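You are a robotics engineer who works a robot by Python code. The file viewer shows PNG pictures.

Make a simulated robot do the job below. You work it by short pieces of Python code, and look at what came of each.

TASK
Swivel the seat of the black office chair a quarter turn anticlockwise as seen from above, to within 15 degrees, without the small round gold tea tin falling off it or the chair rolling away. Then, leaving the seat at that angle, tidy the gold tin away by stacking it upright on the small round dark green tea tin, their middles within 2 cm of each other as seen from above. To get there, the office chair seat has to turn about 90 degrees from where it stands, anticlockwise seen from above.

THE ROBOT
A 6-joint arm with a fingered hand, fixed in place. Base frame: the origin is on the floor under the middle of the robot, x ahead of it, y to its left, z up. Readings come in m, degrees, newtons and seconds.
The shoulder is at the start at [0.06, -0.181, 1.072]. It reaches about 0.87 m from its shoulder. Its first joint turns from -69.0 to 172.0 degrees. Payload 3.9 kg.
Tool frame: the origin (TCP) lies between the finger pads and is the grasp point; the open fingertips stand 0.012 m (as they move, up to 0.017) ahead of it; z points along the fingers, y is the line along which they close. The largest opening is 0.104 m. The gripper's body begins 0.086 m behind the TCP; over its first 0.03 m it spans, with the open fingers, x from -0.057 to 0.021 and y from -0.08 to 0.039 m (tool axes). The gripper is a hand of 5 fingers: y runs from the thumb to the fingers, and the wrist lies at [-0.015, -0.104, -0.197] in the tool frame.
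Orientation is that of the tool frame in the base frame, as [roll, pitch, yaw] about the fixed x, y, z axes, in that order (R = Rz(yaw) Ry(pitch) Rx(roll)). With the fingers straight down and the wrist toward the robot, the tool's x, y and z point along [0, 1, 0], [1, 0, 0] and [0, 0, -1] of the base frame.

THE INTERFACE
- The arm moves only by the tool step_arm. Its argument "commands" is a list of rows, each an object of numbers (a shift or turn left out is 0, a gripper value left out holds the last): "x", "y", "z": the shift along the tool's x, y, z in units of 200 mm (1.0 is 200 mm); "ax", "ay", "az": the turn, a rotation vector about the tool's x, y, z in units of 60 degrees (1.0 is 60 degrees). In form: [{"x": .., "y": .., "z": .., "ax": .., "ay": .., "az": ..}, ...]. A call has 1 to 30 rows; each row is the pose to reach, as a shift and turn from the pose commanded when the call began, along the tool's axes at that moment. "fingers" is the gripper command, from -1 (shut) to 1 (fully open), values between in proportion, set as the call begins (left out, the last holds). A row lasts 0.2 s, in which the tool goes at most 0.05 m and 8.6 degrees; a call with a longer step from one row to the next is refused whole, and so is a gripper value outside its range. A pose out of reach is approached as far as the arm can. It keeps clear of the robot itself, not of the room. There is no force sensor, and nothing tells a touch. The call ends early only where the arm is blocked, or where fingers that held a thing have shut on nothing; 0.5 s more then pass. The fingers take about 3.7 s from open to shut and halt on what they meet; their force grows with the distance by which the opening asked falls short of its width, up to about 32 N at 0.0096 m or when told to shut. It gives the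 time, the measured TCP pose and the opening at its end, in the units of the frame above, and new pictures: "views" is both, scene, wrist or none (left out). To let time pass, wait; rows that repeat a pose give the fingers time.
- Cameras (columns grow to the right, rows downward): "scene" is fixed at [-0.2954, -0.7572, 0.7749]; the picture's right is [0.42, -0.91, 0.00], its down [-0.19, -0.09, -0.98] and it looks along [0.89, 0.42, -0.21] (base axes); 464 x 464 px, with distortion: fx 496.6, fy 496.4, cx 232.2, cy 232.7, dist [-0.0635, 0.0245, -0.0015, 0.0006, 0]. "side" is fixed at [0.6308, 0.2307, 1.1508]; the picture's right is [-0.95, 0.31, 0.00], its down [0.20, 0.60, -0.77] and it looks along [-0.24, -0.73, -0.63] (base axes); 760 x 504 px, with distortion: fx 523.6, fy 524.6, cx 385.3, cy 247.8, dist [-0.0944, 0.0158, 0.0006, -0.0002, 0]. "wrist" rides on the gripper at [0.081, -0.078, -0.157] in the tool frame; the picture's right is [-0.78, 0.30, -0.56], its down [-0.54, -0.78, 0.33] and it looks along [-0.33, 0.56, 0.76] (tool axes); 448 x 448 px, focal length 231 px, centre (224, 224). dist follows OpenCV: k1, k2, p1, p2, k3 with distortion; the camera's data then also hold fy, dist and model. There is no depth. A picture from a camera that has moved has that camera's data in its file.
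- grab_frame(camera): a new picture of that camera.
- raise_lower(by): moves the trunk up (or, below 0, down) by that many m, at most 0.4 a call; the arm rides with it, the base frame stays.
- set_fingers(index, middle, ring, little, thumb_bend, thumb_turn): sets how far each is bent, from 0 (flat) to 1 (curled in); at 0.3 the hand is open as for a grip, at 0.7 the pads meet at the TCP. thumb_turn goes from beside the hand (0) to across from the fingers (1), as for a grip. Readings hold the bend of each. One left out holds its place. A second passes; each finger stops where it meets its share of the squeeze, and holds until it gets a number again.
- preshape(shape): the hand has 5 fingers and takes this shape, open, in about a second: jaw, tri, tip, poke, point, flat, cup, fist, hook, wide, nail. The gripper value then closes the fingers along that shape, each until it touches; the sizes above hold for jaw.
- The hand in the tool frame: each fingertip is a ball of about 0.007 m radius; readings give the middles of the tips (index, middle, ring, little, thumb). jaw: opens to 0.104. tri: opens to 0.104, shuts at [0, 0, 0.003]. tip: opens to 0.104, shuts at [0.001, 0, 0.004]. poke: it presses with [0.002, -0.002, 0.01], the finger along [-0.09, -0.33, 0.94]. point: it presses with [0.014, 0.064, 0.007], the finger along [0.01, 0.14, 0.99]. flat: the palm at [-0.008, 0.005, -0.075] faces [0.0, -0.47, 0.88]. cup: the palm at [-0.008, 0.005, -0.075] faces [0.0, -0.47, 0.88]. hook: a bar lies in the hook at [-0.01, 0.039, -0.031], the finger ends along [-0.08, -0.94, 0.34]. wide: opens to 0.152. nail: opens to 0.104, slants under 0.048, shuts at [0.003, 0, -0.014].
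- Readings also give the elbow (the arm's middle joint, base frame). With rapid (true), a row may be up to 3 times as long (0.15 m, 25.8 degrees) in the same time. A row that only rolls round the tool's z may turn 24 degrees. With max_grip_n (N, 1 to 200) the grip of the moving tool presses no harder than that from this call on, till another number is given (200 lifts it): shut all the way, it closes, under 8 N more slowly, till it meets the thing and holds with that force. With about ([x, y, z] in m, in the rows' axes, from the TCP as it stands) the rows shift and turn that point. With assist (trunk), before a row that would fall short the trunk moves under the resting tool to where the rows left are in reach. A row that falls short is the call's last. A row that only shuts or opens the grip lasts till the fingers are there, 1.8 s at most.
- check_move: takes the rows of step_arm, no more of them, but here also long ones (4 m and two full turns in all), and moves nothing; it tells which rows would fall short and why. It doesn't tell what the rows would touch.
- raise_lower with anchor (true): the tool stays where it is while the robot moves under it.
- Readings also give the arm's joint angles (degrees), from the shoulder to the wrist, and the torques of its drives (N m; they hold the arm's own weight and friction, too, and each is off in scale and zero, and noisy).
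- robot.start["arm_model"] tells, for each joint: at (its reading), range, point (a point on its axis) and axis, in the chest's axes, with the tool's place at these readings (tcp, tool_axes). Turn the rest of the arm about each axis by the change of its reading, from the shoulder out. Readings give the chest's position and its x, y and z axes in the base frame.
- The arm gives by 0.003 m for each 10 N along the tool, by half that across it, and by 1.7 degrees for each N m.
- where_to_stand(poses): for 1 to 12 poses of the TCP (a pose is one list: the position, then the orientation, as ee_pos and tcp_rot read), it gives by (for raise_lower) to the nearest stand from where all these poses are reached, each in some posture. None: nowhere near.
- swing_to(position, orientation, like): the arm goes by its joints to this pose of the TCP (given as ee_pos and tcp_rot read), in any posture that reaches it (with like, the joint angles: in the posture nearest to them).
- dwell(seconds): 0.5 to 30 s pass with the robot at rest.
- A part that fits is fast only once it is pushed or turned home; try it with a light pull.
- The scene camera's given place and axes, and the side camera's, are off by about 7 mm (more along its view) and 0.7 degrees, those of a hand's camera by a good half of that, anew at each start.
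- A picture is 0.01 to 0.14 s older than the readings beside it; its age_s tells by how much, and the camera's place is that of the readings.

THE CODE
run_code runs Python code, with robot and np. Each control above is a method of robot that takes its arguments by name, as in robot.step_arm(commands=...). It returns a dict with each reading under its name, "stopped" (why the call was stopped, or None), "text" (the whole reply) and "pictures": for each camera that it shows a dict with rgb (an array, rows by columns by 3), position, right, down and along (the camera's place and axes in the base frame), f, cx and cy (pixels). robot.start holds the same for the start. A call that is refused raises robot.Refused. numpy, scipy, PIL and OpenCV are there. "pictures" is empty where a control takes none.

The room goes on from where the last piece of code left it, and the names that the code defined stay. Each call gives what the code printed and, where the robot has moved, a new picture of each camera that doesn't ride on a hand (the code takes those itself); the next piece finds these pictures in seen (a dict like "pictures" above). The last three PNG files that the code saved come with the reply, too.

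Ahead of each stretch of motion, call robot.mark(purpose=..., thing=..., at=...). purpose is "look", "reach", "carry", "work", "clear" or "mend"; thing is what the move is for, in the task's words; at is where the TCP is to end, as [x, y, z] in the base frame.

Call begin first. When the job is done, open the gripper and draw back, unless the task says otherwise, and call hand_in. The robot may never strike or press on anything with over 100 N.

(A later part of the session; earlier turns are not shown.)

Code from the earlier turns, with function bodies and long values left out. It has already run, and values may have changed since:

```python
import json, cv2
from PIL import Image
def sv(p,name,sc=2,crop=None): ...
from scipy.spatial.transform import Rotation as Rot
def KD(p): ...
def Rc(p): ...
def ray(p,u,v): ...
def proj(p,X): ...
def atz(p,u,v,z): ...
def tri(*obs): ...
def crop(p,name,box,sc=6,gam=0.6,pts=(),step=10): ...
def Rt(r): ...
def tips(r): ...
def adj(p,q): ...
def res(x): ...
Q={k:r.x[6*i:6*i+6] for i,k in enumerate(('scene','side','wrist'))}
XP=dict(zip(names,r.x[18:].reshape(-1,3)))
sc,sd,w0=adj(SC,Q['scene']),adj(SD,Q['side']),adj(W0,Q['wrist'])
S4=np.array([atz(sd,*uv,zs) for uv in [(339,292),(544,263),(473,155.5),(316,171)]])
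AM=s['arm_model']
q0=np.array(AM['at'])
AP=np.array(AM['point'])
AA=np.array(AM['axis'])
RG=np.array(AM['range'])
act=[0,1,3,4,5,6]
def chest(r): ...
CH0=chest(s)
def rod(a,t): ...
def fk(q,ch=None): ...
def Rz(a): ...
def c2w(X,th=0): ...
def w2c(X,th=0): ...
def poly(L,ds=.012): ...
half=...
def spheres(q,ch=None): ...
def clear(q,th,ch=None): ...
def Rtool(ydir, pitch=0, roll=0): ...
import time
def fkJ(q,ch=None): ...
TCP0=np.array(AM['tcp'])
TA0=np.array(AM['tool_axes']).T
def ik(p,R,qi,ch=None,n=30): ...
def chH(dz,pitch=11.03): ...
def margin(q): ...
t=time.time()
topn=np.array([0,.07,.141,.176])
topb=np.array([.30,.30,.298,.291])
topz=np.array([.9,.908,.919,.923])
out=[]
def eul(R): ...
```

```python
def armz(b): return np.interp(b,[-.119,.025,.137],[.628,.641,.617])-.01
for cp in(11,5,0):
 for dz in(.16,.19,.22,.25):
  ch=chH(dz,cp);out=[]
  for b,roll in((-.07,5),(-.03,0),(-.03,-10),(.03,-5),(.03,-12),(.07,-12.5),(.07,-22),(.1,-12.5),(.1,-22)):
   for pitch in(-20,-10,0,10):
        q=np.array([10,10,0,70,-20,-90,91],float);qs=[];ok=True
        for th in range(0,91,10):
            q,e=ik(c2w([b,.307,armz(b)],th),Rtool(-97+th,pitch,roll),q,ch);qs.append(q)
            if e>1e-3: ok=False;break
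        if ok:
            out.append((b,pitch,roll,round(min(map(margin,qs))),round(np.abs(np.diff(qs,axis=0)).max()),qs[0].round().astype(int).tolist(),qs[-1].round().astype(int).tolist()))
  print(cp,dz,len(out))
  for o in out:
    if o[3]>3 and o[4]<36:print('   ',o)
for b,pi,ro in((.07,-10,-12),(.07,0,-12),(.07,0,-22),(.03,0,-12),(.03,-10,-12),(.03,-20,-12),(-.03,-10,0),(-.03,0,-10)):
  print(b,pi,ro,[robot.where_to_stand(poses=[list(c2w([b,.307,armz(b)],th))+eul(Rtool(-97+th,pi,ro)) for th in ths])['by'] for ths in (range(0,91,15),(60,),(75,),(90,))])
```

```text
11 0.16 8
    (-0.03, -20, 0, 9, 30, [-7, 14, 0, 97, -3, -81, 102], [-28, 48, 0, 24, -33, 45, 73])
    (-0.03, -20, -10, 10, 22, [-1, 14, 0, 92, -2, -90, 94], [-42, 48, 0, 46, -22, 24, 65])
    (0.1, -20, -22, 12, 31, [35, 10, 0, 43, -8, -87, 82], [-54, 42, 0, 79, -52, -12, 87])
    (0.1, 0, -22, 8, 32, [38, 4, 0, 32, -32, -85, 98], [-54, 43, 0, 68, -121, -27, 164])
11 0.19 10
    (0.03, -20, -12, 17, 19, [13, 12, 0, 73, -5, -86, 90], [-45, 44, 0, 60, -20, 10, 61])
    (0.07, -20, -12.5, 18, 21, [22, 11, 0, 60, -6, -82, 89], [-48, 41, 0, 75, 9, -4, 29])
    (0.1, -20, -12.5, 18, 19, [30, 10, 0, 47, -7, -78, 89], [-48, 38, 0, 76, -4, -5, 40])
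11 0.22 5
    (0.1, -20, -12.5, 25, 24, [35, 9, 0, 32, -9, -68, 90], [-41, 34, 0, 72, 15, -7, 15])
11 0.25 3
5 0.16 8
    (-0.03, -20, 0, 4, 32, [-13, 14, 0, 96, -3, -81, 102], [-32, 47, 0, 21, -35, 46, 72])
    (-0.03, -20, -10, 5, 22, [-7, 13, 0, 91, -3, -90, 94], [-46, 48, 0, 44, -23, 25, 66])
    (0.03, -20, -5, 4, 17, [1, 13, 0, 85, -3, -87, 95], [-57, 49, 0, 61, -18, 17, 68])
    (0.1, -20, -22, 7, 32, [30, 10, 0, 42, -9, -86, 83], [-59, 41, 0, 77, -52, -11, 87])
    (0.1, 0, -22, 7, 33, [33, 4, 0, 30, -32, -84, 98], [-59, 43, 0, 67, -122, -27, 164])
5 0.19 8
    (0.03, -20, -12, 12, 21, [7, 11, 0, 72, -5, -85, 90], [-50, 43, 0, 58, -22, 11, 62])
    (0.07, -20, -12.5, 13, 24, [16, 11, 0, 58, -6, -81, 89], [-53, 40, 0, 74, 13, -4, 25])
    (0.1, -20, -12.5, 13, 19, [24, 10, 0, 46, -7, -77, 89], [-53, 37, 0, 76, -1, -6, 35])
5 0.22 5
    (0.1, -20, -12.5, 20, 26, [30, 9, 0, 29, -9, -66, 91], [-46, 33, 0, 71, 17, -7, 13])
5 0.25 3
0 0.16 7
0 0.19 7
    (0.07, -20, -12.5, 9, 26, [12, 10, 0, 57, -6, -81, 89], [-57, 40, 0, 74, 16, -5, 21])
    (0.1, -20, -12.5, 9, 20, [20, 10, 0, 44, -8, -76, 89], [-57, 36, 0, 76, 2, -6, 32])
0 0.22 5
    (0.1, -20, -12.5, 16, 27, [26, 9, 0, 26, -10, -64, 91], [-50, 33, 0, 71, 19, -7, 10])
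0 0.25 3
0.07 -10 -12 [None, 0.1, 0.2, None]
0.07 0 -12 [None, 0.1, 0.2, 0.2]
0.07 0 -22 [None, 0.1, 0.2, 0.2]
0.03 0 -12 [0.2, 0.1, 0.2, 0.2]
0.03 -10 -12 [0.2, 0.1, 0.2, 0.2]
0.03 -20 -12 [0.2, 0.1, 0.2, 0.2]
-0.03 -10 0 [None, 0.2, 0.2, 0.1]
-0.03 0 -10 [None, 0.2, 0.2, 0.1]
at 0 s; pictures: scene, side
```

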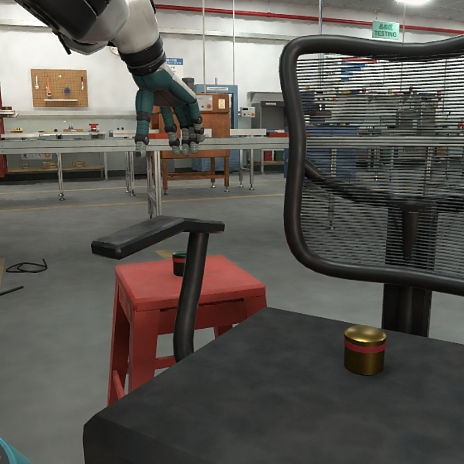

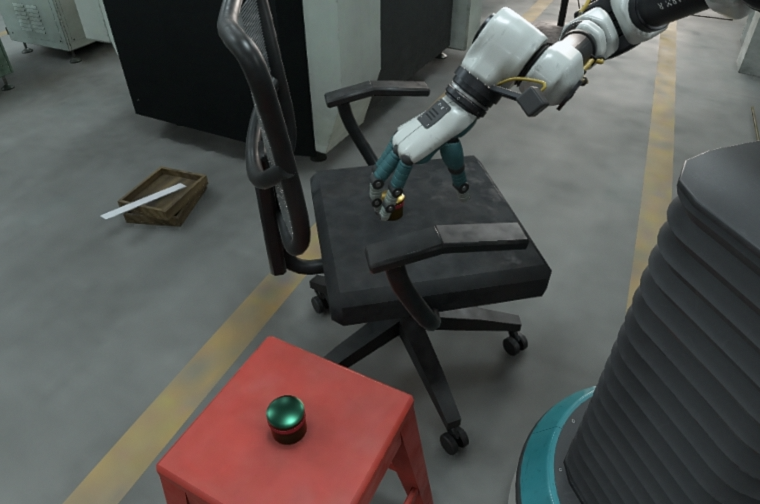

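```python
G=XP['green'].copy()
th=88
for dz in(0,.05,.1,.13):
  ch=chH(dz);print('dz',dz)
  for pitch in(0,10):
    for yd in(-110,-90,-70,-50,-30):
        q,e=ik(c2w([.033,0,.492],th),Rtool(yd,pitch),[-15,45,0,60,0,-25,40-yd*.6],ch,60)
        if e<1e-3:print('  pick',pitch,yd,q.round(0),clear(q,th,ch))
    for yd in(-60,-40,-20,0,20):
        q,e=ik(G+[0,0,.03],Rtool(yd,pitch),[30,0,0,50,0,-35,30-yd*.6],ch,60)
        if e<1e-3:print('  place',pitch,yd,q.round(0),clear(q,th,ch))
```

```text
dz 0
  pick 0 -110 [  6.  36.   0.  64.   2. -72. 108.] (np.float64(-0.045), 1, 0)
  pick 0 -90 [ -3.  39.   0.  70.   2. -59.  98.] (np.float64(-0.017), 1, 0)
  pick 0 -70 [-10.  42.   0.  72.   3. -44.  86.] (np.float64(0.014), 0, 0)
  pick 0 -50 [-14.  46.   0.  72.  10. -28.  69.] (np.float64(0.023), 0, 0)
  pick 0 -30 [-16.  49.   0.  71.  35. -17.  33.] (np.float64(0.024), 0, 0)
  place 0 -60 [ 49.  -9.   0.  30. -48. -60.  87.] (np.float64(0.114), 0, 0)
  place 0 -40 [ 41.  -8.   0.  45. -40. -52.  61.] (np.float64(0.109), 0, 0)
  place 0 -20 [ 37.  -5.   0.  53. -24. -47.  32.] (np.float64(0.102), 0, 0)
  place 0 0 [ 37.  -2.   0.  58.  -2. -47.   1.] (np.float64(0.082), 3, 0)
  place 0 20 [ 40.   2.   0.  57.  18. -52. -27.] (np.float64(0.052), 3, 0)
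  pick 10 -110 [  9.  31.   0.  59. -13. -73. 113.] (np.float64(-0.071), 1, 0)
  pick 10 -90 [ -2.  34.   0.  68. -15. -59. 105.] (np.float64(-0.035), 2, 0)
  pick 10 -70 [-11.  38.   0.  70. -18. -42. 100.] (np.float64(-0.001), 2, 0)
  pick 10 -50 [-16.  43.   0.  66. -25. -20. 100.] (np.float64(0.032), 0, 0)
  place 10 -60 [ 47. -11.   0.  27. -64. -58.  99.] (np.float64(0.117), 0, 0)
  place 10 -40 [ 36.  -9.   0.  45. -56. -46.  73.] (np.float64(0.112), 0, 0)
  place 10 -20 [ 32.  -6.   0.  56. -35. -36.  41.] (np.float64(0.106), 0, 0)
  place 10 0 [ 31.  -2.   0.  63.  -3. -36.   2.] (np.float64(0.071), 3, 0)
  place 10 20 [ 34.   4.   0.  64.  27. -44. -32.] (np.float64(0.029), 3, 0)
dz 0.05
  pick 0 -110 [ 14.  31.   0.  45.  -5. -60. 108.] (np.float64(-0.069), 1, 0)
  pick 0 -90 [  5.  33.   0.  54.  -5. -49.  96.] (np.float64(-0.047), 1, 0)
  pick 0 -70 [ -1.  35.   0.  56.  -3. -35.  83.] (np.float64(-0.017), 1, 0)
  pick 0 -50 [ -4.  38.   0.  57.   9. -21.  59.] (np.float64(0.002), 0, 0)
  pick 0 -30 [ -4.  42.   0.  58.  48. -16.   9.] (np.float64(0.003), 0, 0)
  place 0 -40 [ 47.  -6.   0.  23. -49. -40.  76.] (np.float64(0.113), 0, 0)
  place 0 -20 [ 42.  -5.   0.  35. -30. -34.  41.] (np.float64(0.103), 0, 0)
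  place 0 0 [ 41.  -2.   0.  41.  -3. -34.   2.] (np.float64(0.082), 3, 0)
  place 0 20 [ 45.   2.   0.  39.  22. -40. -34.] (np.float64(0.051), 3, 0)
  pick 10 -110 [ 17.  27.   0.  39. -21. -61. 116.] (np.float64(-0.05), 1, 0)
  pick 10 -90 [  6.  29.   0.  50. -24. -49. 109.] (np.float64(-0.059), 1, 0)
  pick 10 -70 [ -2.  32.   0.  53. -28. -32. 104.] (np.float64(-0.019), 2, 0)
  pick 10 -50 [ -6.  38.   0.  46. -57.  -8. 125.] (np.float64(0.011), 0, 0)
  pick 10 -30 [-5. 37.  0. 46. -2.  7. 55.] (np.float64(0.007), 0, 0)
  place 10 -40 [ 42.  -7.   0.  24. -69. -38.  93.] (np.float64(0.112), 0, 0)
  place 10 -20 [ 36.  -4.   0.  38. -49. -25.  59.] (np.float64(0.103), 0, 0)
  place 10 0 [ 35.  -2.   0.  47.  -4. -24.   3.] (np.float64(0.071), 3, 0)
  place 10 20 [ 38.   4.   0.  48.  34. -34. -41.] (np.float64(0.03), 3, 0)
dz 0.1
  pick 0 -90 [ 19.  28.   0.  25. -17. -33. 100.] (np.float64(-0.061), 1, 0)
  pick 0 -70 [ 12.  30.   0.  31. -14. -20.  85.] (np.float64(-0.071), 1, 0)
  pick 0 -50 [ 11.  32.   0.  33.  12. -10.  46.] (np.float64(-0.062), 1, 0)
  pick 0 -30 [ 14.  39.   0.  32.  85. -17. -40.] (np.float64(-0.04), 0, 0)
  pick 10 -90 [ 20.  26.   0.  19. -42. -33. 123.] (np.float64(-0.053), 1, 0)
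  pick 10 -70 [ 10.  29.   0.  25. -59. -18. 130.] (np.float64(-0.059), 1, 0)
dz 0.13
at 0 s; pictures: none, as the robot has not moved
```

```python
robot.mark(purpose='reach',thing='armrest of the black office chair',at=c2w([.08,.307,.62]).round(3).tolist())
r=robot.raise_lower(by=.19,anchor=True);print(r['text'])
CH=chest(r);print(fk(np.array(r['joint angles']),CH)[0])
```

```text
t: 3.5
ee_pos: [0.4001, -0.3116, 0.743]
tcp_rot: [-179.8, -0.1, 89.9]
opening: 0.1039
shape: jaw
bend: [0.3, 0.3, 0.3, 0.3, 0.3, 0.97]
fingertips: [[0.0063, 0.0575, 0.0033], [-0.0114, 0.0586, 0.0044], [-0.0276, 0.0588, 0.0006], [-0.0427, 0.0575, -0.0188], [-0.0003, -0.0589, 0.0023]]
joint angles: [-9.2, 16.4, 0.0, 103.1, 13.5, -55.5, 4.4]
joint torques: [5.72, 5.93, -0.87, 7.32, -0.85, 0.64, 0.01]
elbow: [-0.01, -0.2734, 0.954]
trunk travel left (down, up): [-0.376, 0.081]
chest position: [-0.0254, -0.0032, 1.2737]
chest axes: [[0.9998, 0.0001, -0.0186], [0.0, 1.0, 0.0027], [0.0186, -0.0027, 0.9998]]
[ 0.39838999 -0.31011511  0.74581999]
at 4 s; pictures: scene, side
```

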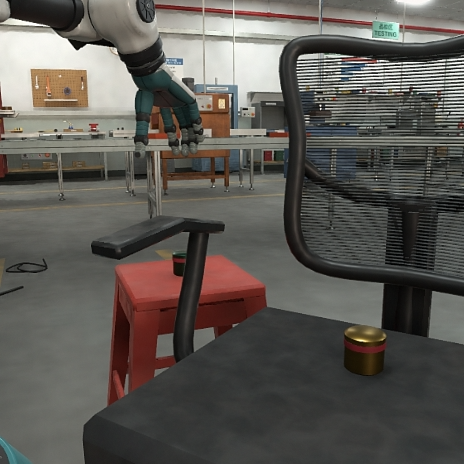

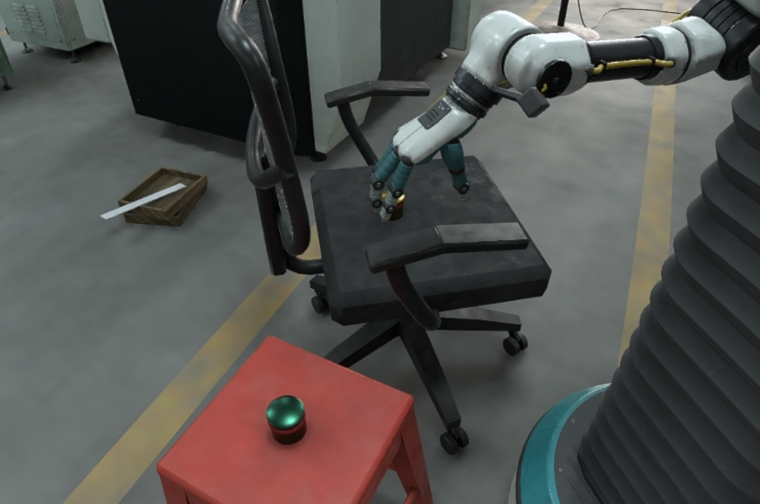

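```python
CH1=CH;cur=r
for b,roll in((-.07,5),(-.04,0),(-.04,-8),(0,0),(0,-8),(.04,-5),(.04,-12),(.06,-8),(.06,-12.5),(.06,-17),(.08,-8),(.08,-12.5),(.08,-17),(.1,-12.5)):
   for pitch in(-20,-15,-10,-5):
        q=np.array([10,10,0,70,-20,-90,91],float);qs=[];ok=True
        for th in np.arange(0,90.1,2.5):
            q,e=ik(c2w([b,.307,armz(b)-.003],th),Rtool(-97+th,pitch,roll),q,CH);qs.append(q)
            if e>1e-3: ok=False;break
        if ok:
            print(b,pitch,roll,round(min(map(margin,qs))),round(np.abs(np.diff(qs,axis=0)).max()),qs[0].round().astype(int).tolist(),qs[-3].round().astype(int).tolist(),qs[-1].round().astype(int).tolist(),clear(q,90,CH))
```

```text
-0.04 -20 -8 16 17 [-3, 11, 0, 75, -5, -80, 94] [-40, 51, 0, 58, 96, -18, -47] [-30, 51, 0, 41, 113, -28, -75] (np.float64(0.036), 4, 1)
-0.04 -15 -8 15 29 [-2, 8, 0, 74, -13, -80, 96] [-41, 52, 0, 55, 121, -17, -70] [-28, 51, 0, 35, 130, -31, -92] (np.float64(0.037), 4, 1)
0 -20 0 14 15 [-1, 11, 0, 74, -6, -74, 99] [-44, 53, 0, 64, 105, -21, -46] [-36, 53, 0, 50, 116, -30, -67] (np.float64(0.036), 4, 1)
0 -15 0 13 26 [0, 8, 0, 72, -14, -74, 101] [-44, 54, 0, 60, 127, -20, -67] [-36, 53, 0, 46, 132, -31, -82] (np.float64(0.037), 4, 1)
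0 -20 -8 15 17 [5, 11, 0, 68, -6, -80, 93] [-48, 48, 0, 71, 64, -13, -13] [-44, 52, 0, 64, 94, -16, -46] (np.float64(0.036), 4, 1)
0 -15 -8 14 31 [5, 8, 0, 67, -13, -80, 96] [-50, 48, 0, 71, 73, -7, -21] [-44, 53, 0, 60, 123, -15, -73] (np.float64(0.037), 4, 1)
0.04 -20 -5 14 15 [11, 10, 0, 60, -7, -76, 94] [-51, 46, 0, 77, 52, -13, 0] [-49, 50, 0, 73, 79, -14, -28] (np.float64(0.033), 4, 1)
0.04 -15 -5 14 29 [11, 8, 0, 59, -14, -75, 97] [-52, 45, 0, 77, 52, -7, -1] [-50, 52, 0, 71, 105, -10, -52] (np.float64(0.035), 4, 1)
0.04 -20 -12 15 12 [16, 10, 0, 52, -7, -79, 90] [-51, 42, 0, 77, 22, -13, 21] [-50, 45, 0, 74, 41, -11, 0] (np.float64(0.035), 4, 1)
0.04 -15 -12 14 22 [16, 8, 0, 51, -14, -79, 93] [-51, 40, 0, 71, 1, -3, 41] [-51, 43, 0, 72, 40, -4, 1] (np.float64(0.037), 4, 1)
0.06 -20 -8 15 12 [18, 10, 0, 49, -8, -74, 92] [-51, 42, 0, 79, 30, -14, 16] [-50, 45, 0, 76, 50, -12, -6] (np.float64(0.034), 4, 1)
0.06 -15 -8 14 19 [18, 8, 0, 48, -15, -74, 96] [-52, 40, 0, 76, 20, -6, 24] [-51, 44, 0, 76, 54, -6, -10] (np.float64(0.035), 4, 1)
0.06 -20 -12.5 15 10 [22, 10, 0, 42, -8, -75, 89] [-51, 40, 0, 78, 14, -15, 26] [-50, 42, 0, 75, 29, -11, 9] (np.float64(0.036), 4, 1)
0.06 -15 -12.5 15 6 [23, 8, 0, 41, -15, -75, 93] [-51, 38, 0, 72, -13, -4, 52] [-50, 40, 0, 64, -16, 5, 52] (np.float64(0.037), 4, 1)
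0.06 -20 -17 16 8 [28, 9, 0, 33, -9, -75, 87] [-50, 38, 0, 78, 1, -16, 35] [-50, 39, 0, 73, 8, -11, 24] (np.float64(0.036), 4, 1)
0.08 -20 -8 15 10 [24, 9, 0, 39, -9, -70, 92] [-51, 39, 0, 81, 24, -16, 20] [-50, 42, 0, 78, 40, -13, 2] (np.float64(0.034), 4, 1)
0.08 -15 -8 14 16 [24, 8, 0, 37, -16, -70, 96] [-51, 38, 0, 77, 12, -7, 30] [-51, 41, 0, 76, 39, -6, 2] (np.float64(0.035), 4, 1)
0.08 -20 -12.5 16 10 [30, 9, 0, 28, -10, -69, 90] [-50, 37, 0, 80, 10, -17, 28] [-50, 40, 0, 77, 21, -12, 15] (np.float64(0.036), 4, 1)
0.08 -15 -12.5 15 10 [30, 8, 0, 27, -16, -69, 95] [-51, 36, 0, 74, -13, -7, 51] [-50, 38, 0, 68, -15, 1, 49] (np.float64(0.037), 4, 1)
at 4 s; pictures: none, as the robot has not moved
```

```python
from scipy.spatial.transform import Slerp
cmd=[np.array(cur['ee_pos']),Rt(cur)]
def rows(path,base=None):
    p0,R0=base or cmd;o=[]
    for p,R in path:
        d=R0.T@(p-p0)/.2;a=Rot.from_matrix(R0.T@R).as_rotvec(degrees=True)/60
        o.append(dict(zip(('x','y','z','ax','ay','az'),map(float,[*d,*a]))))
    return o
def ease(n,k=.25):
    t=(np.arange(n)+.5)/n;v=np.minimum(1,np.minimum(t,1-t)/k);return np.cumsum(v)/v.sum()
def line(p,R,n,base=None,k=.25):
    p0,R0=base or cmd;S=Slerp([0,1],Rot.from_matrix([R0,R]))
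    return [(p0+(p-p0)*u,S(min(u,1)).as_matrix()) for u in ease(n,k)]
def go(path,**kw):
    global cur,cmd,CH
    cur=robot.step_arm(commands=rows(path),**kw);CH=chest(cur)
    cmd=[np.array(path[-1][0]),path[-1][1]]
    print(cur['text']);print('stopped',cur['stopped'],'err',(np.array(cur['ee_pos'])-cmd[0]).round(4),Rot.from_matrix(Rt(cur)@cmd[1].T).as_rotvec(degrees=True).round(2))
    return cur
def sim(path,th,q=None,ch=None,every=2):
    q=np.array(cur['joint angles']) if q is None else q;ch=ch or CH
    for i,(p,R) in enumerate(path):
        q,e=ik(p,R,q,ch,60)
        if i%every==0 or i==len(path)-1: print(i,p.round(3),q.round(0),round(e,4),clear(q,th[i] if hasattr(th,'__len__') else th,ch))
    return q
GA=np.array([.062,.306,.622]);RA=Rtool(-97,-16,-13.5)
pre=c2w(GA)-RA[:,2]*.06
path=line(pre,RA,17,k=.2);sim(path,0)
print(robot.check_move(commands=rows(path))['text'])
arc=[(c2w(GA,th),Rz(th)@RA) for th in np.linspace(0,88,23)]
ck=robot.check_move(commands=rows(path[3::4]+[path[-1]]+arc));print(ck)
```

```text
0 [ 0.4   -0.312  0.742] [ -9.  16.   0. 102.  13. -55.   5.] 0.0 (np.float64(0.159), 4, 1)
2 [ 0.4   -0.318  0.737] [ -7.  14.   0. 100.   7. -57.  14.] 0.0 (np.float64(0.154), 4, 1)
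4 [ 0.4   -0.329  0.727] [ -4.  12.   0.  95.  -2. -62.  27.] 0.0 (np.float64(0.144), 4, 1)
6 [ 0.4   -0.339  0.718] [ -1.  10.   0.  90.  -9. -67.  40.] 0.0 (np.float64(0.135), 4, 1)
8 [ 0.4   -0.35   0.708] [  4.   9.   0.  84. -13. -73.  53.] 0.0 (np.float64(0.126), 4, 1)
10 [ 0.4   -0.36   0.699] [  8.   9.   0.  76. -14. -78.  64.] 0.0 (np.float64(0.116), 4, 1)
12 [ 0.4   -0.37   0.689] [ 14.  10.   0.  67. -14. -83.  75.] 0.0 (np.float64(0.107), 4, 1)
14 [ 0.4   -0.379  0.681] [ 19.  11.   0.  58. -12. -86.  85.] 0.0 (np.float64(0.094), 5, 0)
16 [ 0.4   -0.383  0.678] [ 22.  11.   0.  54. -11. -87.  88.] 0.0 (np.float64(0.082), 5, 0)
every row is in reach
fingertips at the last pose, as now bent (base frame): [[0.399, -0.438, 0.66], [0.382, -0.437, 0.662], [0.366, -0.438, 0.67], [0.355, -0.44, 0.691], [0.406, -0.326, 0.694]]
{'stopped': None, 'text': 'every row is in reach\nfingertips at the last pose, as now bent (base frame): [[0.052, -0.556, 0.603], [0.051, -0.573, 0.605], [0.051, -0.589, 0.613], [0.053, -0.6, 0.635], [-0.059, -0.545, 0.637]]', 'every row is in reach': '', 'fingertips at the last pose, as now bent (base frame)': [[0.052, -0.556, 0.603], [0.051, -0.573, 0.605], [0.051, -0.589, 0.613], [0.053, -0.6, 0.635], [-0.059, -0.545, 0.637]], 'pictures': {}}
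at 4 s; pictures: scene, side
```

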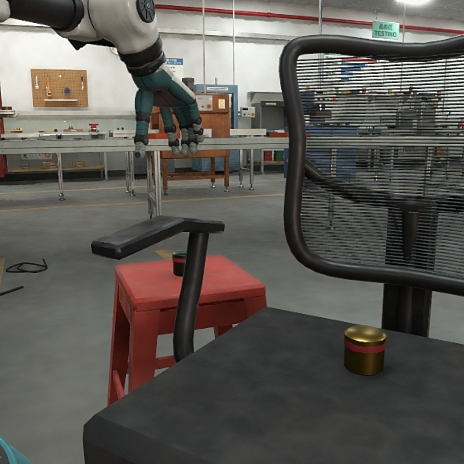

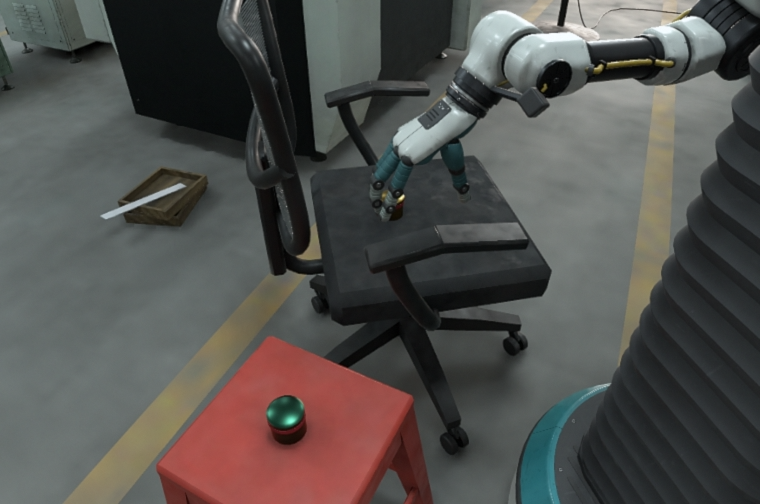

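```python
robot.mark(purpose='reach',thing='armrest of the black office chair',at=c2w(GA).round(3).tolist())
r=go(path,fingers=0.7,views='wrist')
W1=r['pictures']['wrist'];w1=adj(W1,Q['wrist']);r1=r
ARM=poly([(-.119,.283,.628),(.025,.283,.641),(.137,.284,.617),(.137,.331,.617),(.025,.332,.641),(-.119,.331,.628),(-.119,.283,.628)],.01)
crop(w1,'a.png',(0,0,448,448),2,pts=proj(w1,np.vstack([c2w(ARM),XP['gold'],tips(r)])),step=40)
```

```text
t: 7.9
ee_pos: [0.3999, -0.3823, 0.6804]
tcp_rot: [-163.5, 12.5, -2.9]
opening: 0.0891
shape: jaw
bend: [0.36, 0.36, 0.36, 0.36, 0.35, 0.98]
fingertips: [[0.0055, 0.051, 0.0035], [-0.011, 0.0521, 0.0033], [-0.0271, 0.0517, 0.0008], [-0.0427, 0.0518, -0.0165], [-0.0001, -0.0517, 0.0024]]
joint angles: [20.0, 10.9, 0.0, 57.3, -10.8, -88.3, 87.5]
joint torques: [12.26, 5.79, -0.76, 5.81, -1.17, -0.27, -0.06]
elbow: [0.149, -0.244, 0.9772]
joints allow a turn about the tool's z of: [30.0, -130.0]
trunk travel left (down, up): [-0.376, 0.081]
chest position: [-0.0245, -0.0043, 1.2716]
chest axes: [[0.9998, 0.0001, -0.0194], [0.0, 1.0, 0.0027], [0.0194, -0.0027, 0.9998]]
stopped None err [0.0001 0.0002 0.0023] [ 0.04 -0.47  0.3 ]
at 8 s; pictures: scene, side, a.png
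```

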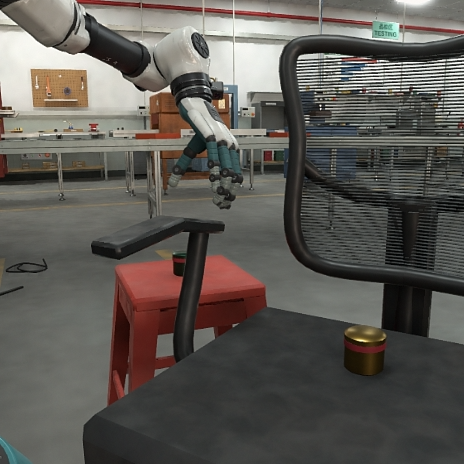

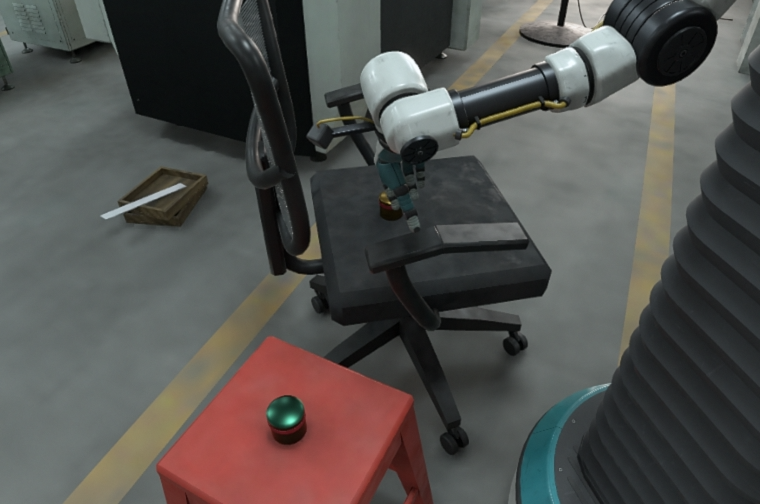

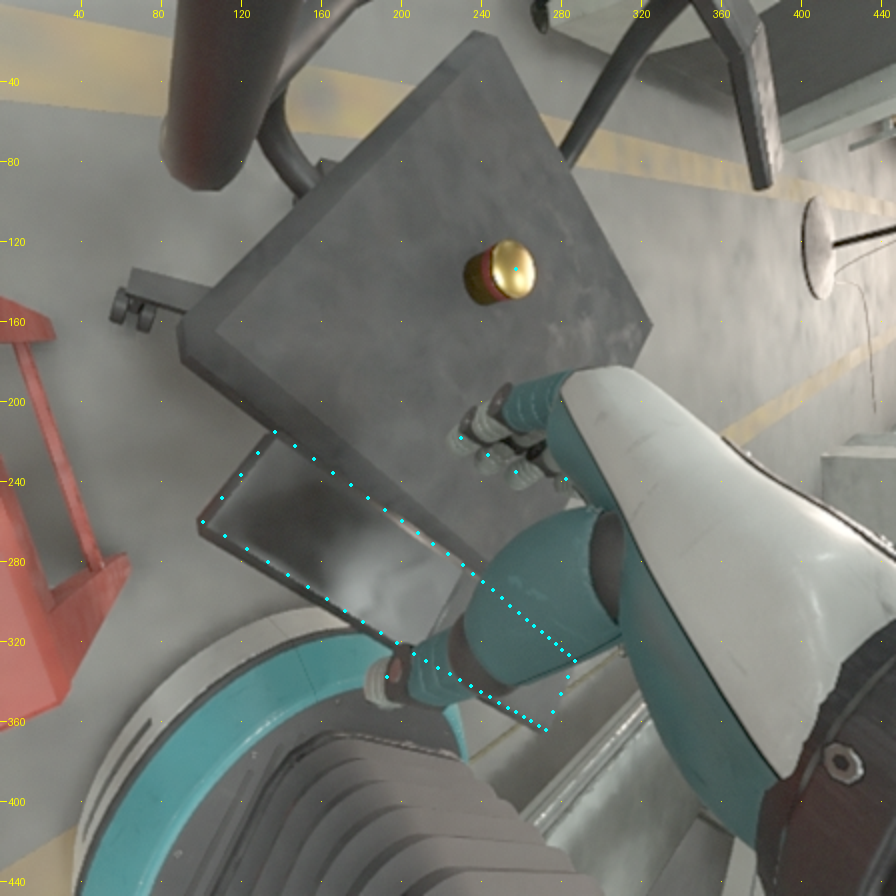

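```python
S1=dict(seen)
GA=np.array([.062,.307,.620])
r=go(line(c2w(GA),RA,6,k=.35))
r=go([tuple(cmd)],fingers=-1,max_grip_n=25,views='wrist')
w=adj(r['pictures']['wrist'],Q['wrist'])
crop(w,'a.png',(0,0,448,448),2,pts=proj(w,np.vstack([c2w(ARM),XP['gold'],tips(r)])),step=40)
print(w2c(tips(r)).round(3))
```

```text
t: 9.4
ee_pos: [0.3894, -0.3645, 0.6213]
tcp_rot: [-163.5, 12.6, -2.9]
opening: 0.0891
shape: jaw
bend: [0.36, 0.36, 0.36, 0.36, 0.35, 0.98]
fingertips: [[0.0055, 0.051, 0.0035], [-0.011, 0.0521, 0.0033], [-0.0271, 0.0517, 0.0008], [-0.0427, 0.0518, -0.0165], [-0.0001, -0.0517, 0.0024]]
joint angles: [22.5, 8.0, 0.0, 42.1, -13.8, -76.3, 91.6]
joint torques: [12.2, 4.19, -0.92, 5.52, -1.25, -0.27, 0.01]
elbow: [0.1614, -0.2268, 0.9785]
joints allow a turn about the tool's z of: [10.0, -120.0]
trunk travel left (down, up): [-0.376, 0.081]
chest position: [-0.0243, -0.0041, 1.2715]
chest axes: [[0.9998, 0.0, -0.0196], [0.0, 1.0, 0.0025], [0.0196, -0.0025, 0.9998]]
stopped None err [ 0.0014 -0.0007  0.0013] [ 0.05 -0.37  0.3 ]
t: 12.8
ee_pos: [0.3885, -0.3649, 0.6195]
tcp_rot: [-163.2, 12.9, -2.9]
opening: 0.0416
shape: jaw
bend: [0.54, 0.56, 0.53, 0.58, 0.55, 1.0]
fingertips: [[0.0063, 0.0281, 0.0038], [-0.0119, 0.0253, 0.0036], [-0.0286, 0.0301, 0.0001], [-0.0424, 0.0245, -0.012], [0.0005, -0.0343, 0.0036]]
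joint angles: [22.8, 8.0, 0.0, 41.5, -13.6, -76.1, 91.6]
joint torques: [16.81, 6.18, -0.93, 7.44, -2.25, -0.81, 0.19]
elbow: [0.1626, -0.2241, 0.9797]
joints allow a turn about the tool's z of: [10.0, -120.0]
trunk travel left (down, up): [-0.376, 0.081]
chest position: [-0.0227, -0.0036, 1.2732]
chest axes: [[0.9998, 0.0002, -0.0203], [-0.0001, 1.0, 0.0032], [0.0203, -0.0032, 0.9998]]
stopped None err [ 0.0005 -0.0011 -0.0005] [ 0.36 -0.09  0.23]
[[0.068 0.281 0.607]
 [0.05  0.282 0.612]
 [0.035 0.275 0.617]
 [0.024 0.276 0.633]
 [0.062 0.34  0.626]]
at 13 s; pictures: scene, side, a.png
```

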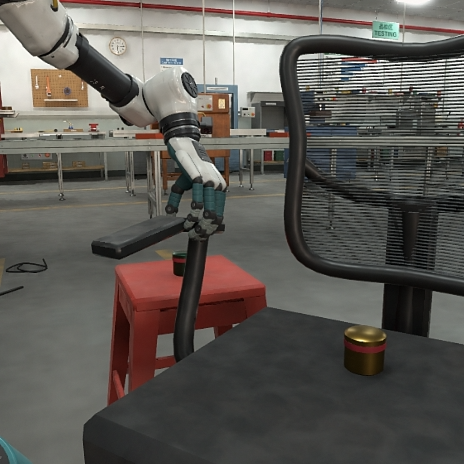

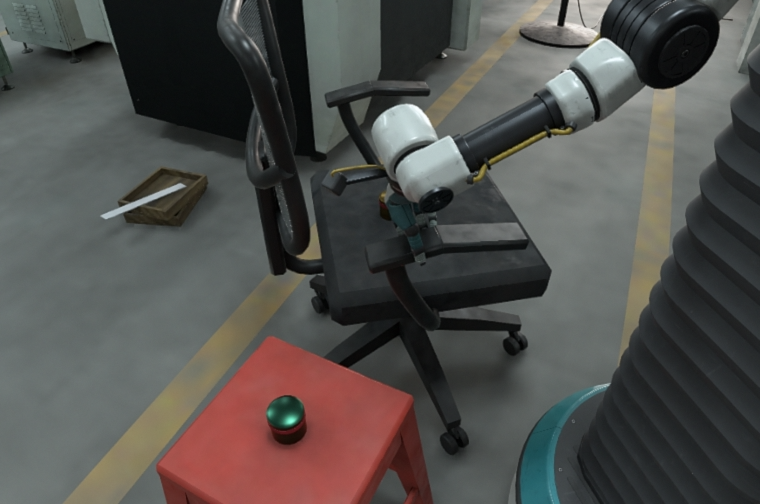

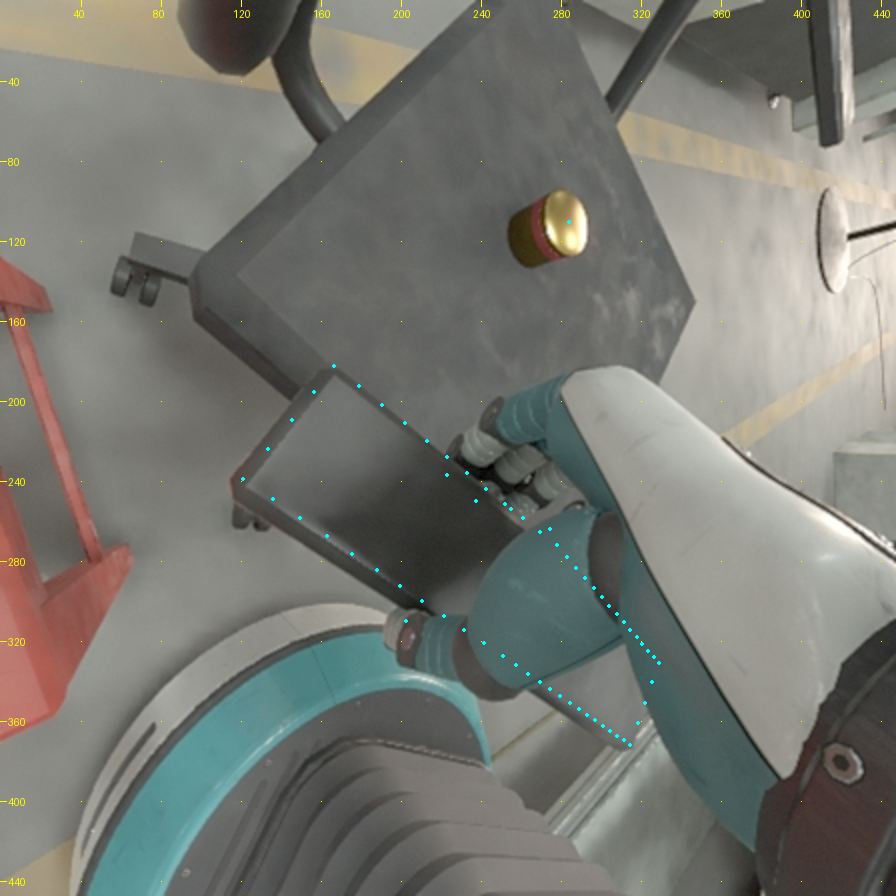

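```python
r2=r
robot.mark(purpose='work',thing='seat of the black office chair',at=c2w(GA,88).round(3).tolist())
ths=45*ease(18,.25);path=[(c2w(GA,t),Rz(t)@RA) for t in ths]
print(robot.check_move(commands=rows(path))['text'])
r=go(path,views='wrist')
w=adj(r['pictures']['wrist'],Q['wrist'])
SEAT=poly(np.vstack([w2c(S4),w2c(S4[:1])]),.02)
def model(th): return c2w(np.vstack([ARM,ARM*[1,-1,1],SEAT,poly(half,.02),poly(np.array(half)*[1,-1,1],.02),w2c(XP['gold'])]),th)
crop(w,'a.png',(0,0,448,448),2,pts=proj(w,model(45)),step=40)
def snap(c): return adj(robot.grab_frame(camera=c)['pictures'][c],Q[c])
d=snap('side');crop(d,'b.png',(200,0,700,480),2,pts=np.vstack([proj(d,model(45)),[(454,420),(519,319.5),(312.5,277.5)]]),step=40)
```

```text
every row is in reach
fingertips at the last pose, as now bent (base frame): [[0.169, -0.399, 0.608], [0.155, -0.408, 0.613], [0.146, -0.422, 0.619], [0.138, -0.429, 0.635], [0.129, -0.355, 0.627]]
t: 16.7
ee_pos: [0.1494, -0.3815, 0.6208]
tcp_rot: [-163.4, 12.6, 42.3]
opening: 0.0402
shape: jaw
bend: [0.54, 0.56, 0.53, 0.58, 0.55, 1.0]
fingertips: [[0.0063, 0.0281, 0.0038], [-0.0119, 0.0253, 0.0036], [-0.0272, 0.0295, 0.0003], [-0.0424, 0.0245, -0.012], [0.0003, -0.0339, 0.0028]]
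joint angles: [-29.6, 14.7, 0.0, 92.6, -13.2, -60.0, 59.8]
joint torques: [-0.7, 8.17, -1.07, 7.68, -2.33, -0.5, 0.06]
elbow: [-0.1246, -0.2642, 0.9816]
joints allow a turn about the tool's z of: [130.0, -200.0]
trunk travel left (down, up): [-0.376, 0.081]
chest position: [-0.0268, -0.0041, 1.2728]
chest axes: [[0.9998, 0.0, -0.0181], [0.0, 1.0, 0.0034], [0.0181, -0.0034, 0.9998]]
stopped None err [ 0.0006 -0.0006  0.0008] [ 0.37 -0.16  0.48]
at 17 s; pictures: scene, side, a.png, b.png
```

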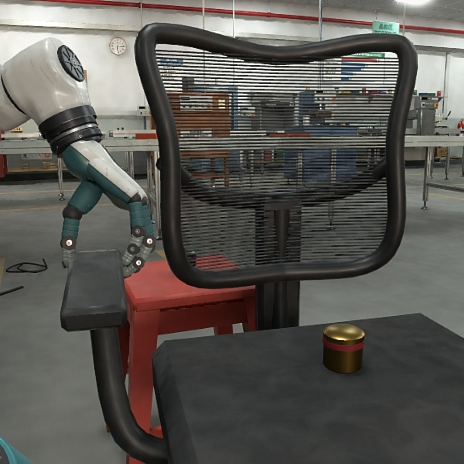

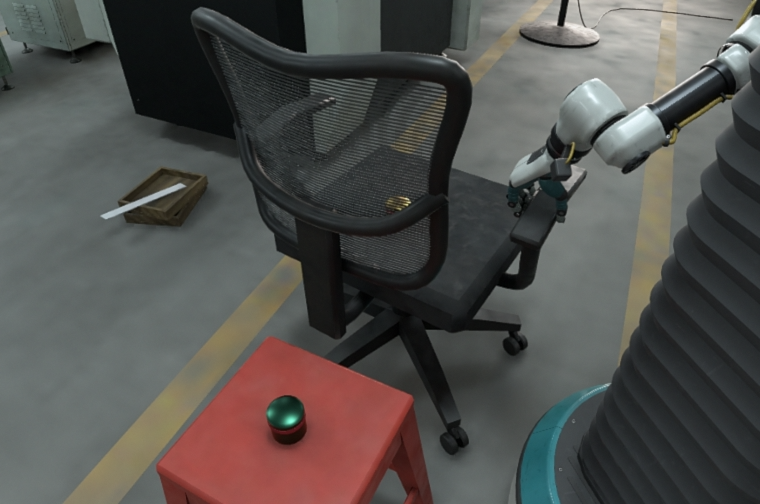

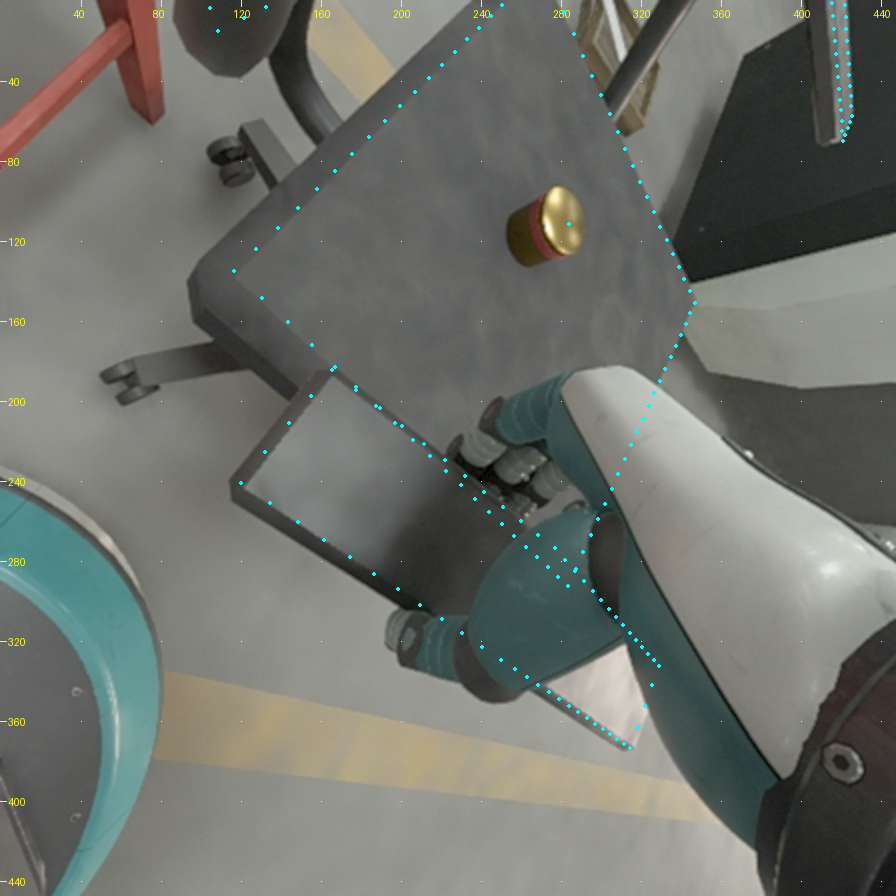

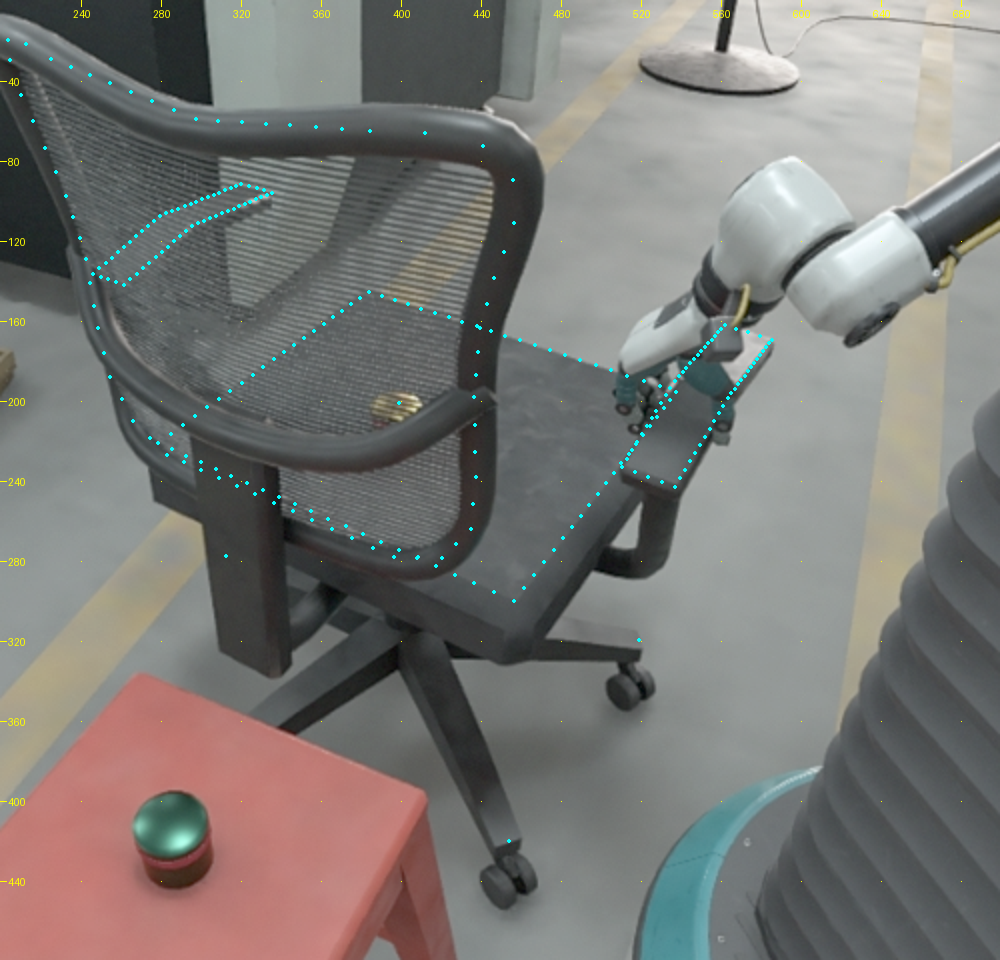

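```python
S45=dict(seen);r45=r
TH=87.5
ths=45+(TH-45)*ease(18,.28);path=[(c2w(GA,t),Rz(t)@RA) for t in ths]
sim(path,ths)
ck=robot.check_move(commands=rows(path))['text'];print(ck)
assert ck.startswith('every row')
r=go(path,views='wrist')
w=adj(r['pictures']['wrist'],Q['wrist']);r88=r
crop(w,'a.png',(0,0,448,448),2,pts=proj(w,model(TH)),step=40)
d=snap('side');crop(d,'b.png',(200,0,760,480),2,pts=np.vstack([proj(d,model(TH)),[(454,420),(519,319.5),(312.5,277.5)]]),step=40)
```

```text
0 [ 0.147 -0.382  0.62 ] [-29.  15.   0.  92. -13. -60.  60.] 0.0 (np.float64(0.037), 4, 1)
2 [ 0.135 -0.388  0.62 ] [-32.  16.   0.  92. -13. -57.  59.] 0.0 (np.float64(0.037), 4, 1)
4 [ 0.111 -0.404  0.62 ] [-36.  19.   0.  93. -11. -52.  57.] 0.0 (np.float64(0.037), 4, 1)
6 [ 0.082 -0.426  0.62 ] [-41.  23.   0.  92. -10. -44.  55.] 0.0 (np.float64(0.037), 4, 1)
8 [ 0.057 -0.451  0.62 ] [-46.  28.   0.  90.  -9. -35.  53.] 0.0 (np.float64(0.037), 4, 1)
10 [ 0.034 -0.479  0.62 ] [-49.  32.   0.  86.  -9. -26.  52.] 0.0 (np.float64(0.037), 4, 1)
12 [ 0.015 -0.509  0.62 ] [-51.  35.   0.  80.  -9. -16.  50.] 0.0 (np.float64(0.037), 4, 1)
14 [ 0.003 -0.534  0.62 ] [-51.  38.   0.  75.  -7.  -9.  46.] 0.0 (np.float64(0.037), 4, 1)
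16 [-0.003 -0.548  0.62 ] [-51.  39.   0.  73.  -3.  -5.  40.] 0.0 (np.float64(0.037), 4, 1)
17 [-0.004 -0.549  0.62 ] [-51.  39.   0.  72.  -2.  -5.  39.] 0.0 (np.float64(0.037), 4, 1)
every row is in reach
fingertips at the last pose, as now bent (base frame): [[0.023, -0.55, 0.608], [0.019, -0.566, 0.613], [0.022, -0.581, 0.619], [0.021, -0.593, 0.635], [-0.036, -0.546, 0.627]]
t: 20.7
ee_pos: [-0.0016, -0.5507, 0.6214]
tcp_rot: [-163.8, 12.8, 84.8]
opening: 0.0401
shape: jaw
bend: [0.53, 0.55, 0.52, 0.57, 0.55, 1.0]
fingertips: [[0.0057, 0.0292, 0.0036], [-0.0101, 0.0263, 0.004], [-0.0271, 0.031, 0.0007], [-0.0435, 0.0277, -0.0122], [0.0004, -0.0333, 0.0035]]
joint angles: [-52.2, 39.3, 0.0, 70.8, -15.3, -2.6, 53.0]
joint torques: [-11.21, 8.67, -0.77, -2.07, 0.16, -0.77, 0.06]
elbow: [-0.1683, -0.3911, 1.0967]
joints allow a turn about the tool's z of: [0.0, 0.0]
trunk travel left (down, up): [-0.376, 0.081]
chest position: [-0.0273, -0.006, 1.2723]
chest axes: [[0.9998, 0.0002, -0.0178], [-0.0001, 1.0, 0.0054], [0.0178, -0.0054, 0.9998]]
stopped None err [ 0.002  -0.0015  0.0014] [ 0.15 -0.24  0.57]
at 21 s; pictures: scene, side, a.png, b.png
```

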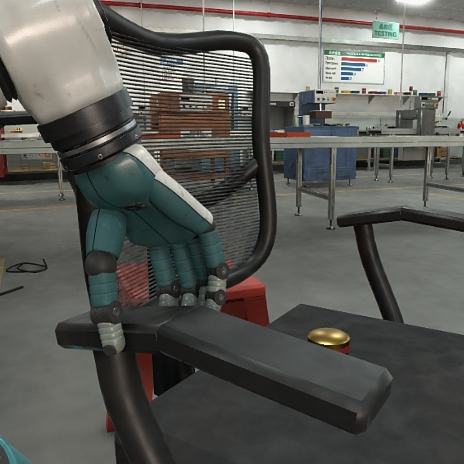

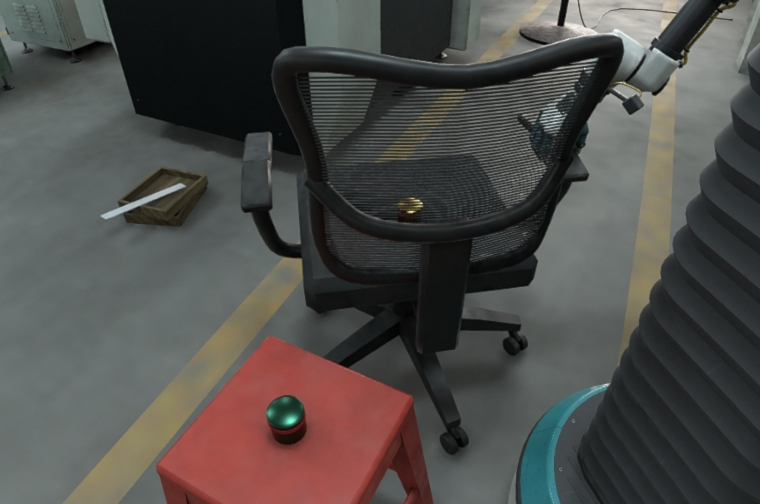

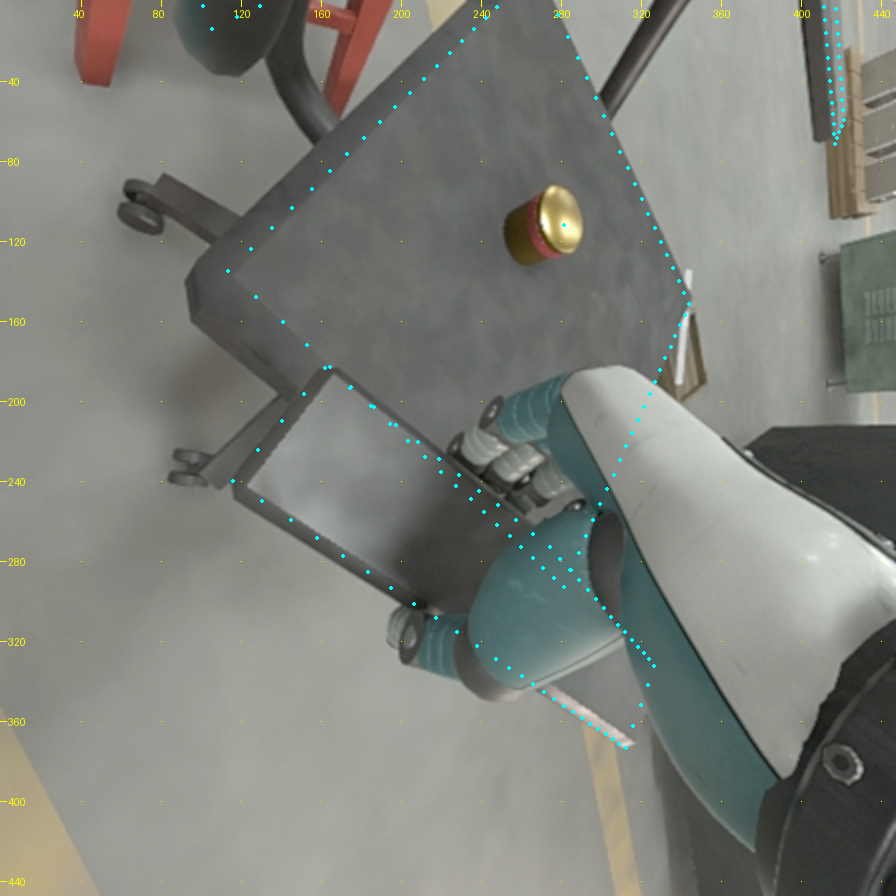

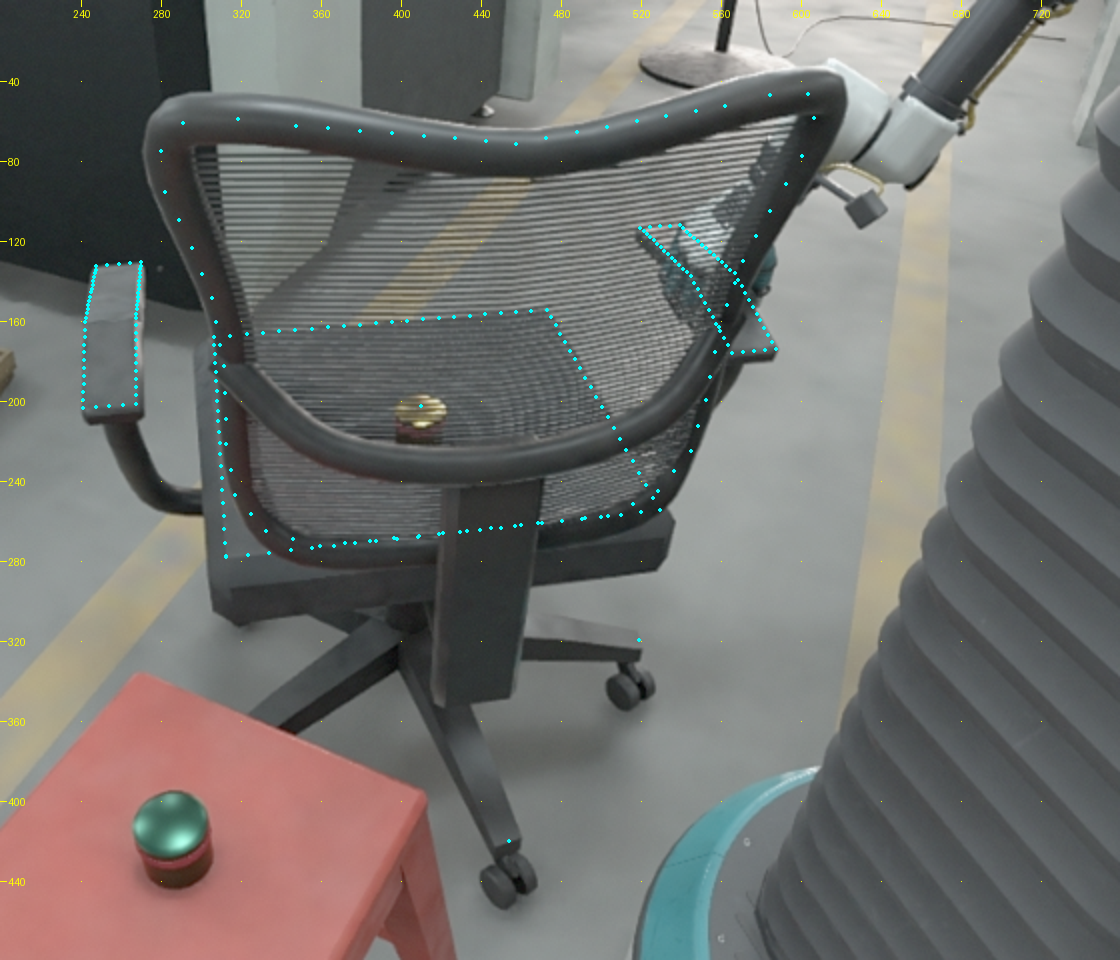

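```python
S88=dict(seen)
def overlay(p,r,name,sc_=2):
    a=(255*(np.asarray(p['rgb'])/255.)**.6).astype(np.uint8)
    a=cv2.resize(a,None,fx=sc_,fy=sc_);m=np.zeros(a.shape[:2],np.uint8)
    U=np.random.RandomState(0).randn(400,3);U/=np.linalg.norm(U,axis=1)[:,None]
    for x in spheres(np.array(r['joint angles']),chest(r)):
        X=x[:3]+x[3]*U;Y=(X-p['position'])@Rc(p).T
        if (Y[:,2]<.1).any() or (np.abs(Y[:,:2]/Y[:,2:])>1.3).any():continue
        cv2.fillConvexPoly(m,cv2.convexHull((proj(p,X)*sc_).astype(np.int32)),255)
    cs,_=cv2.findContours(m,cv2.RETR_LIST,cv2.CHAIN_APPROX_NONE);cv2.drawContours(a,cs,-1,(0,255,255),1)
    Image.fromarray(a).save(name)
overlay(adj(S1['side'],Q['side']),r1,'a.png');overlay(adj(S1['scene'],Q['scene']),r1,'b.png')
def cyl(top,rad,h,n=24):
    a=np.linspace(0,2*np.pi,n,endpoint=False);c=np.c_[np.cos(a),np.sin(a),0*a]*rad
    return np.vstack([top+c,top+c-[0,0,h]])
def panel(items,name,half=32,sc_=6):
    ims=[]
    for p,X in items:
        uv=proj(p,X);c=uv.mean(0).astype(int)
        crop(p,'t.jpg',(c[0]-half,c[1]-half,c[0]+half,c[1]+half),sc_,pts=uv);ims.append(np.array(Image.open('t.jpg')))
    while len(ims)%3: ims.append(0*ims[0])
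    Image.fromarray(np.vstack([np.hstack(ims[i:i+3]) for i in range(0,len(ims),3)])).save(name)
w88=w;sd88=adj(S88['side'],Q['side']);sc88=adj(S88['scene'],Q['scene'])
GT,e=tri((w88,279.5,108.5),(sd88,409.5,204),(sc88,328.5,335.5));print(GT,e)
panel([(w88,cyl(GT,.026,.047)),(sd88,cyl(GT,.026,.047)),(sc,cyl(XP['gold'],.026,.047)),(sc,cyl(G,.026,.047)),(sd,cyl(G,.026,.047)),(w0,cyl(G,.026,.047))],'c.png')
```

```text
[ 0.2977 -0.623   0.5116] [0.0009, 0.001, 0.0004]
at 21 s; pictures: a.png, b.png, c.png
```

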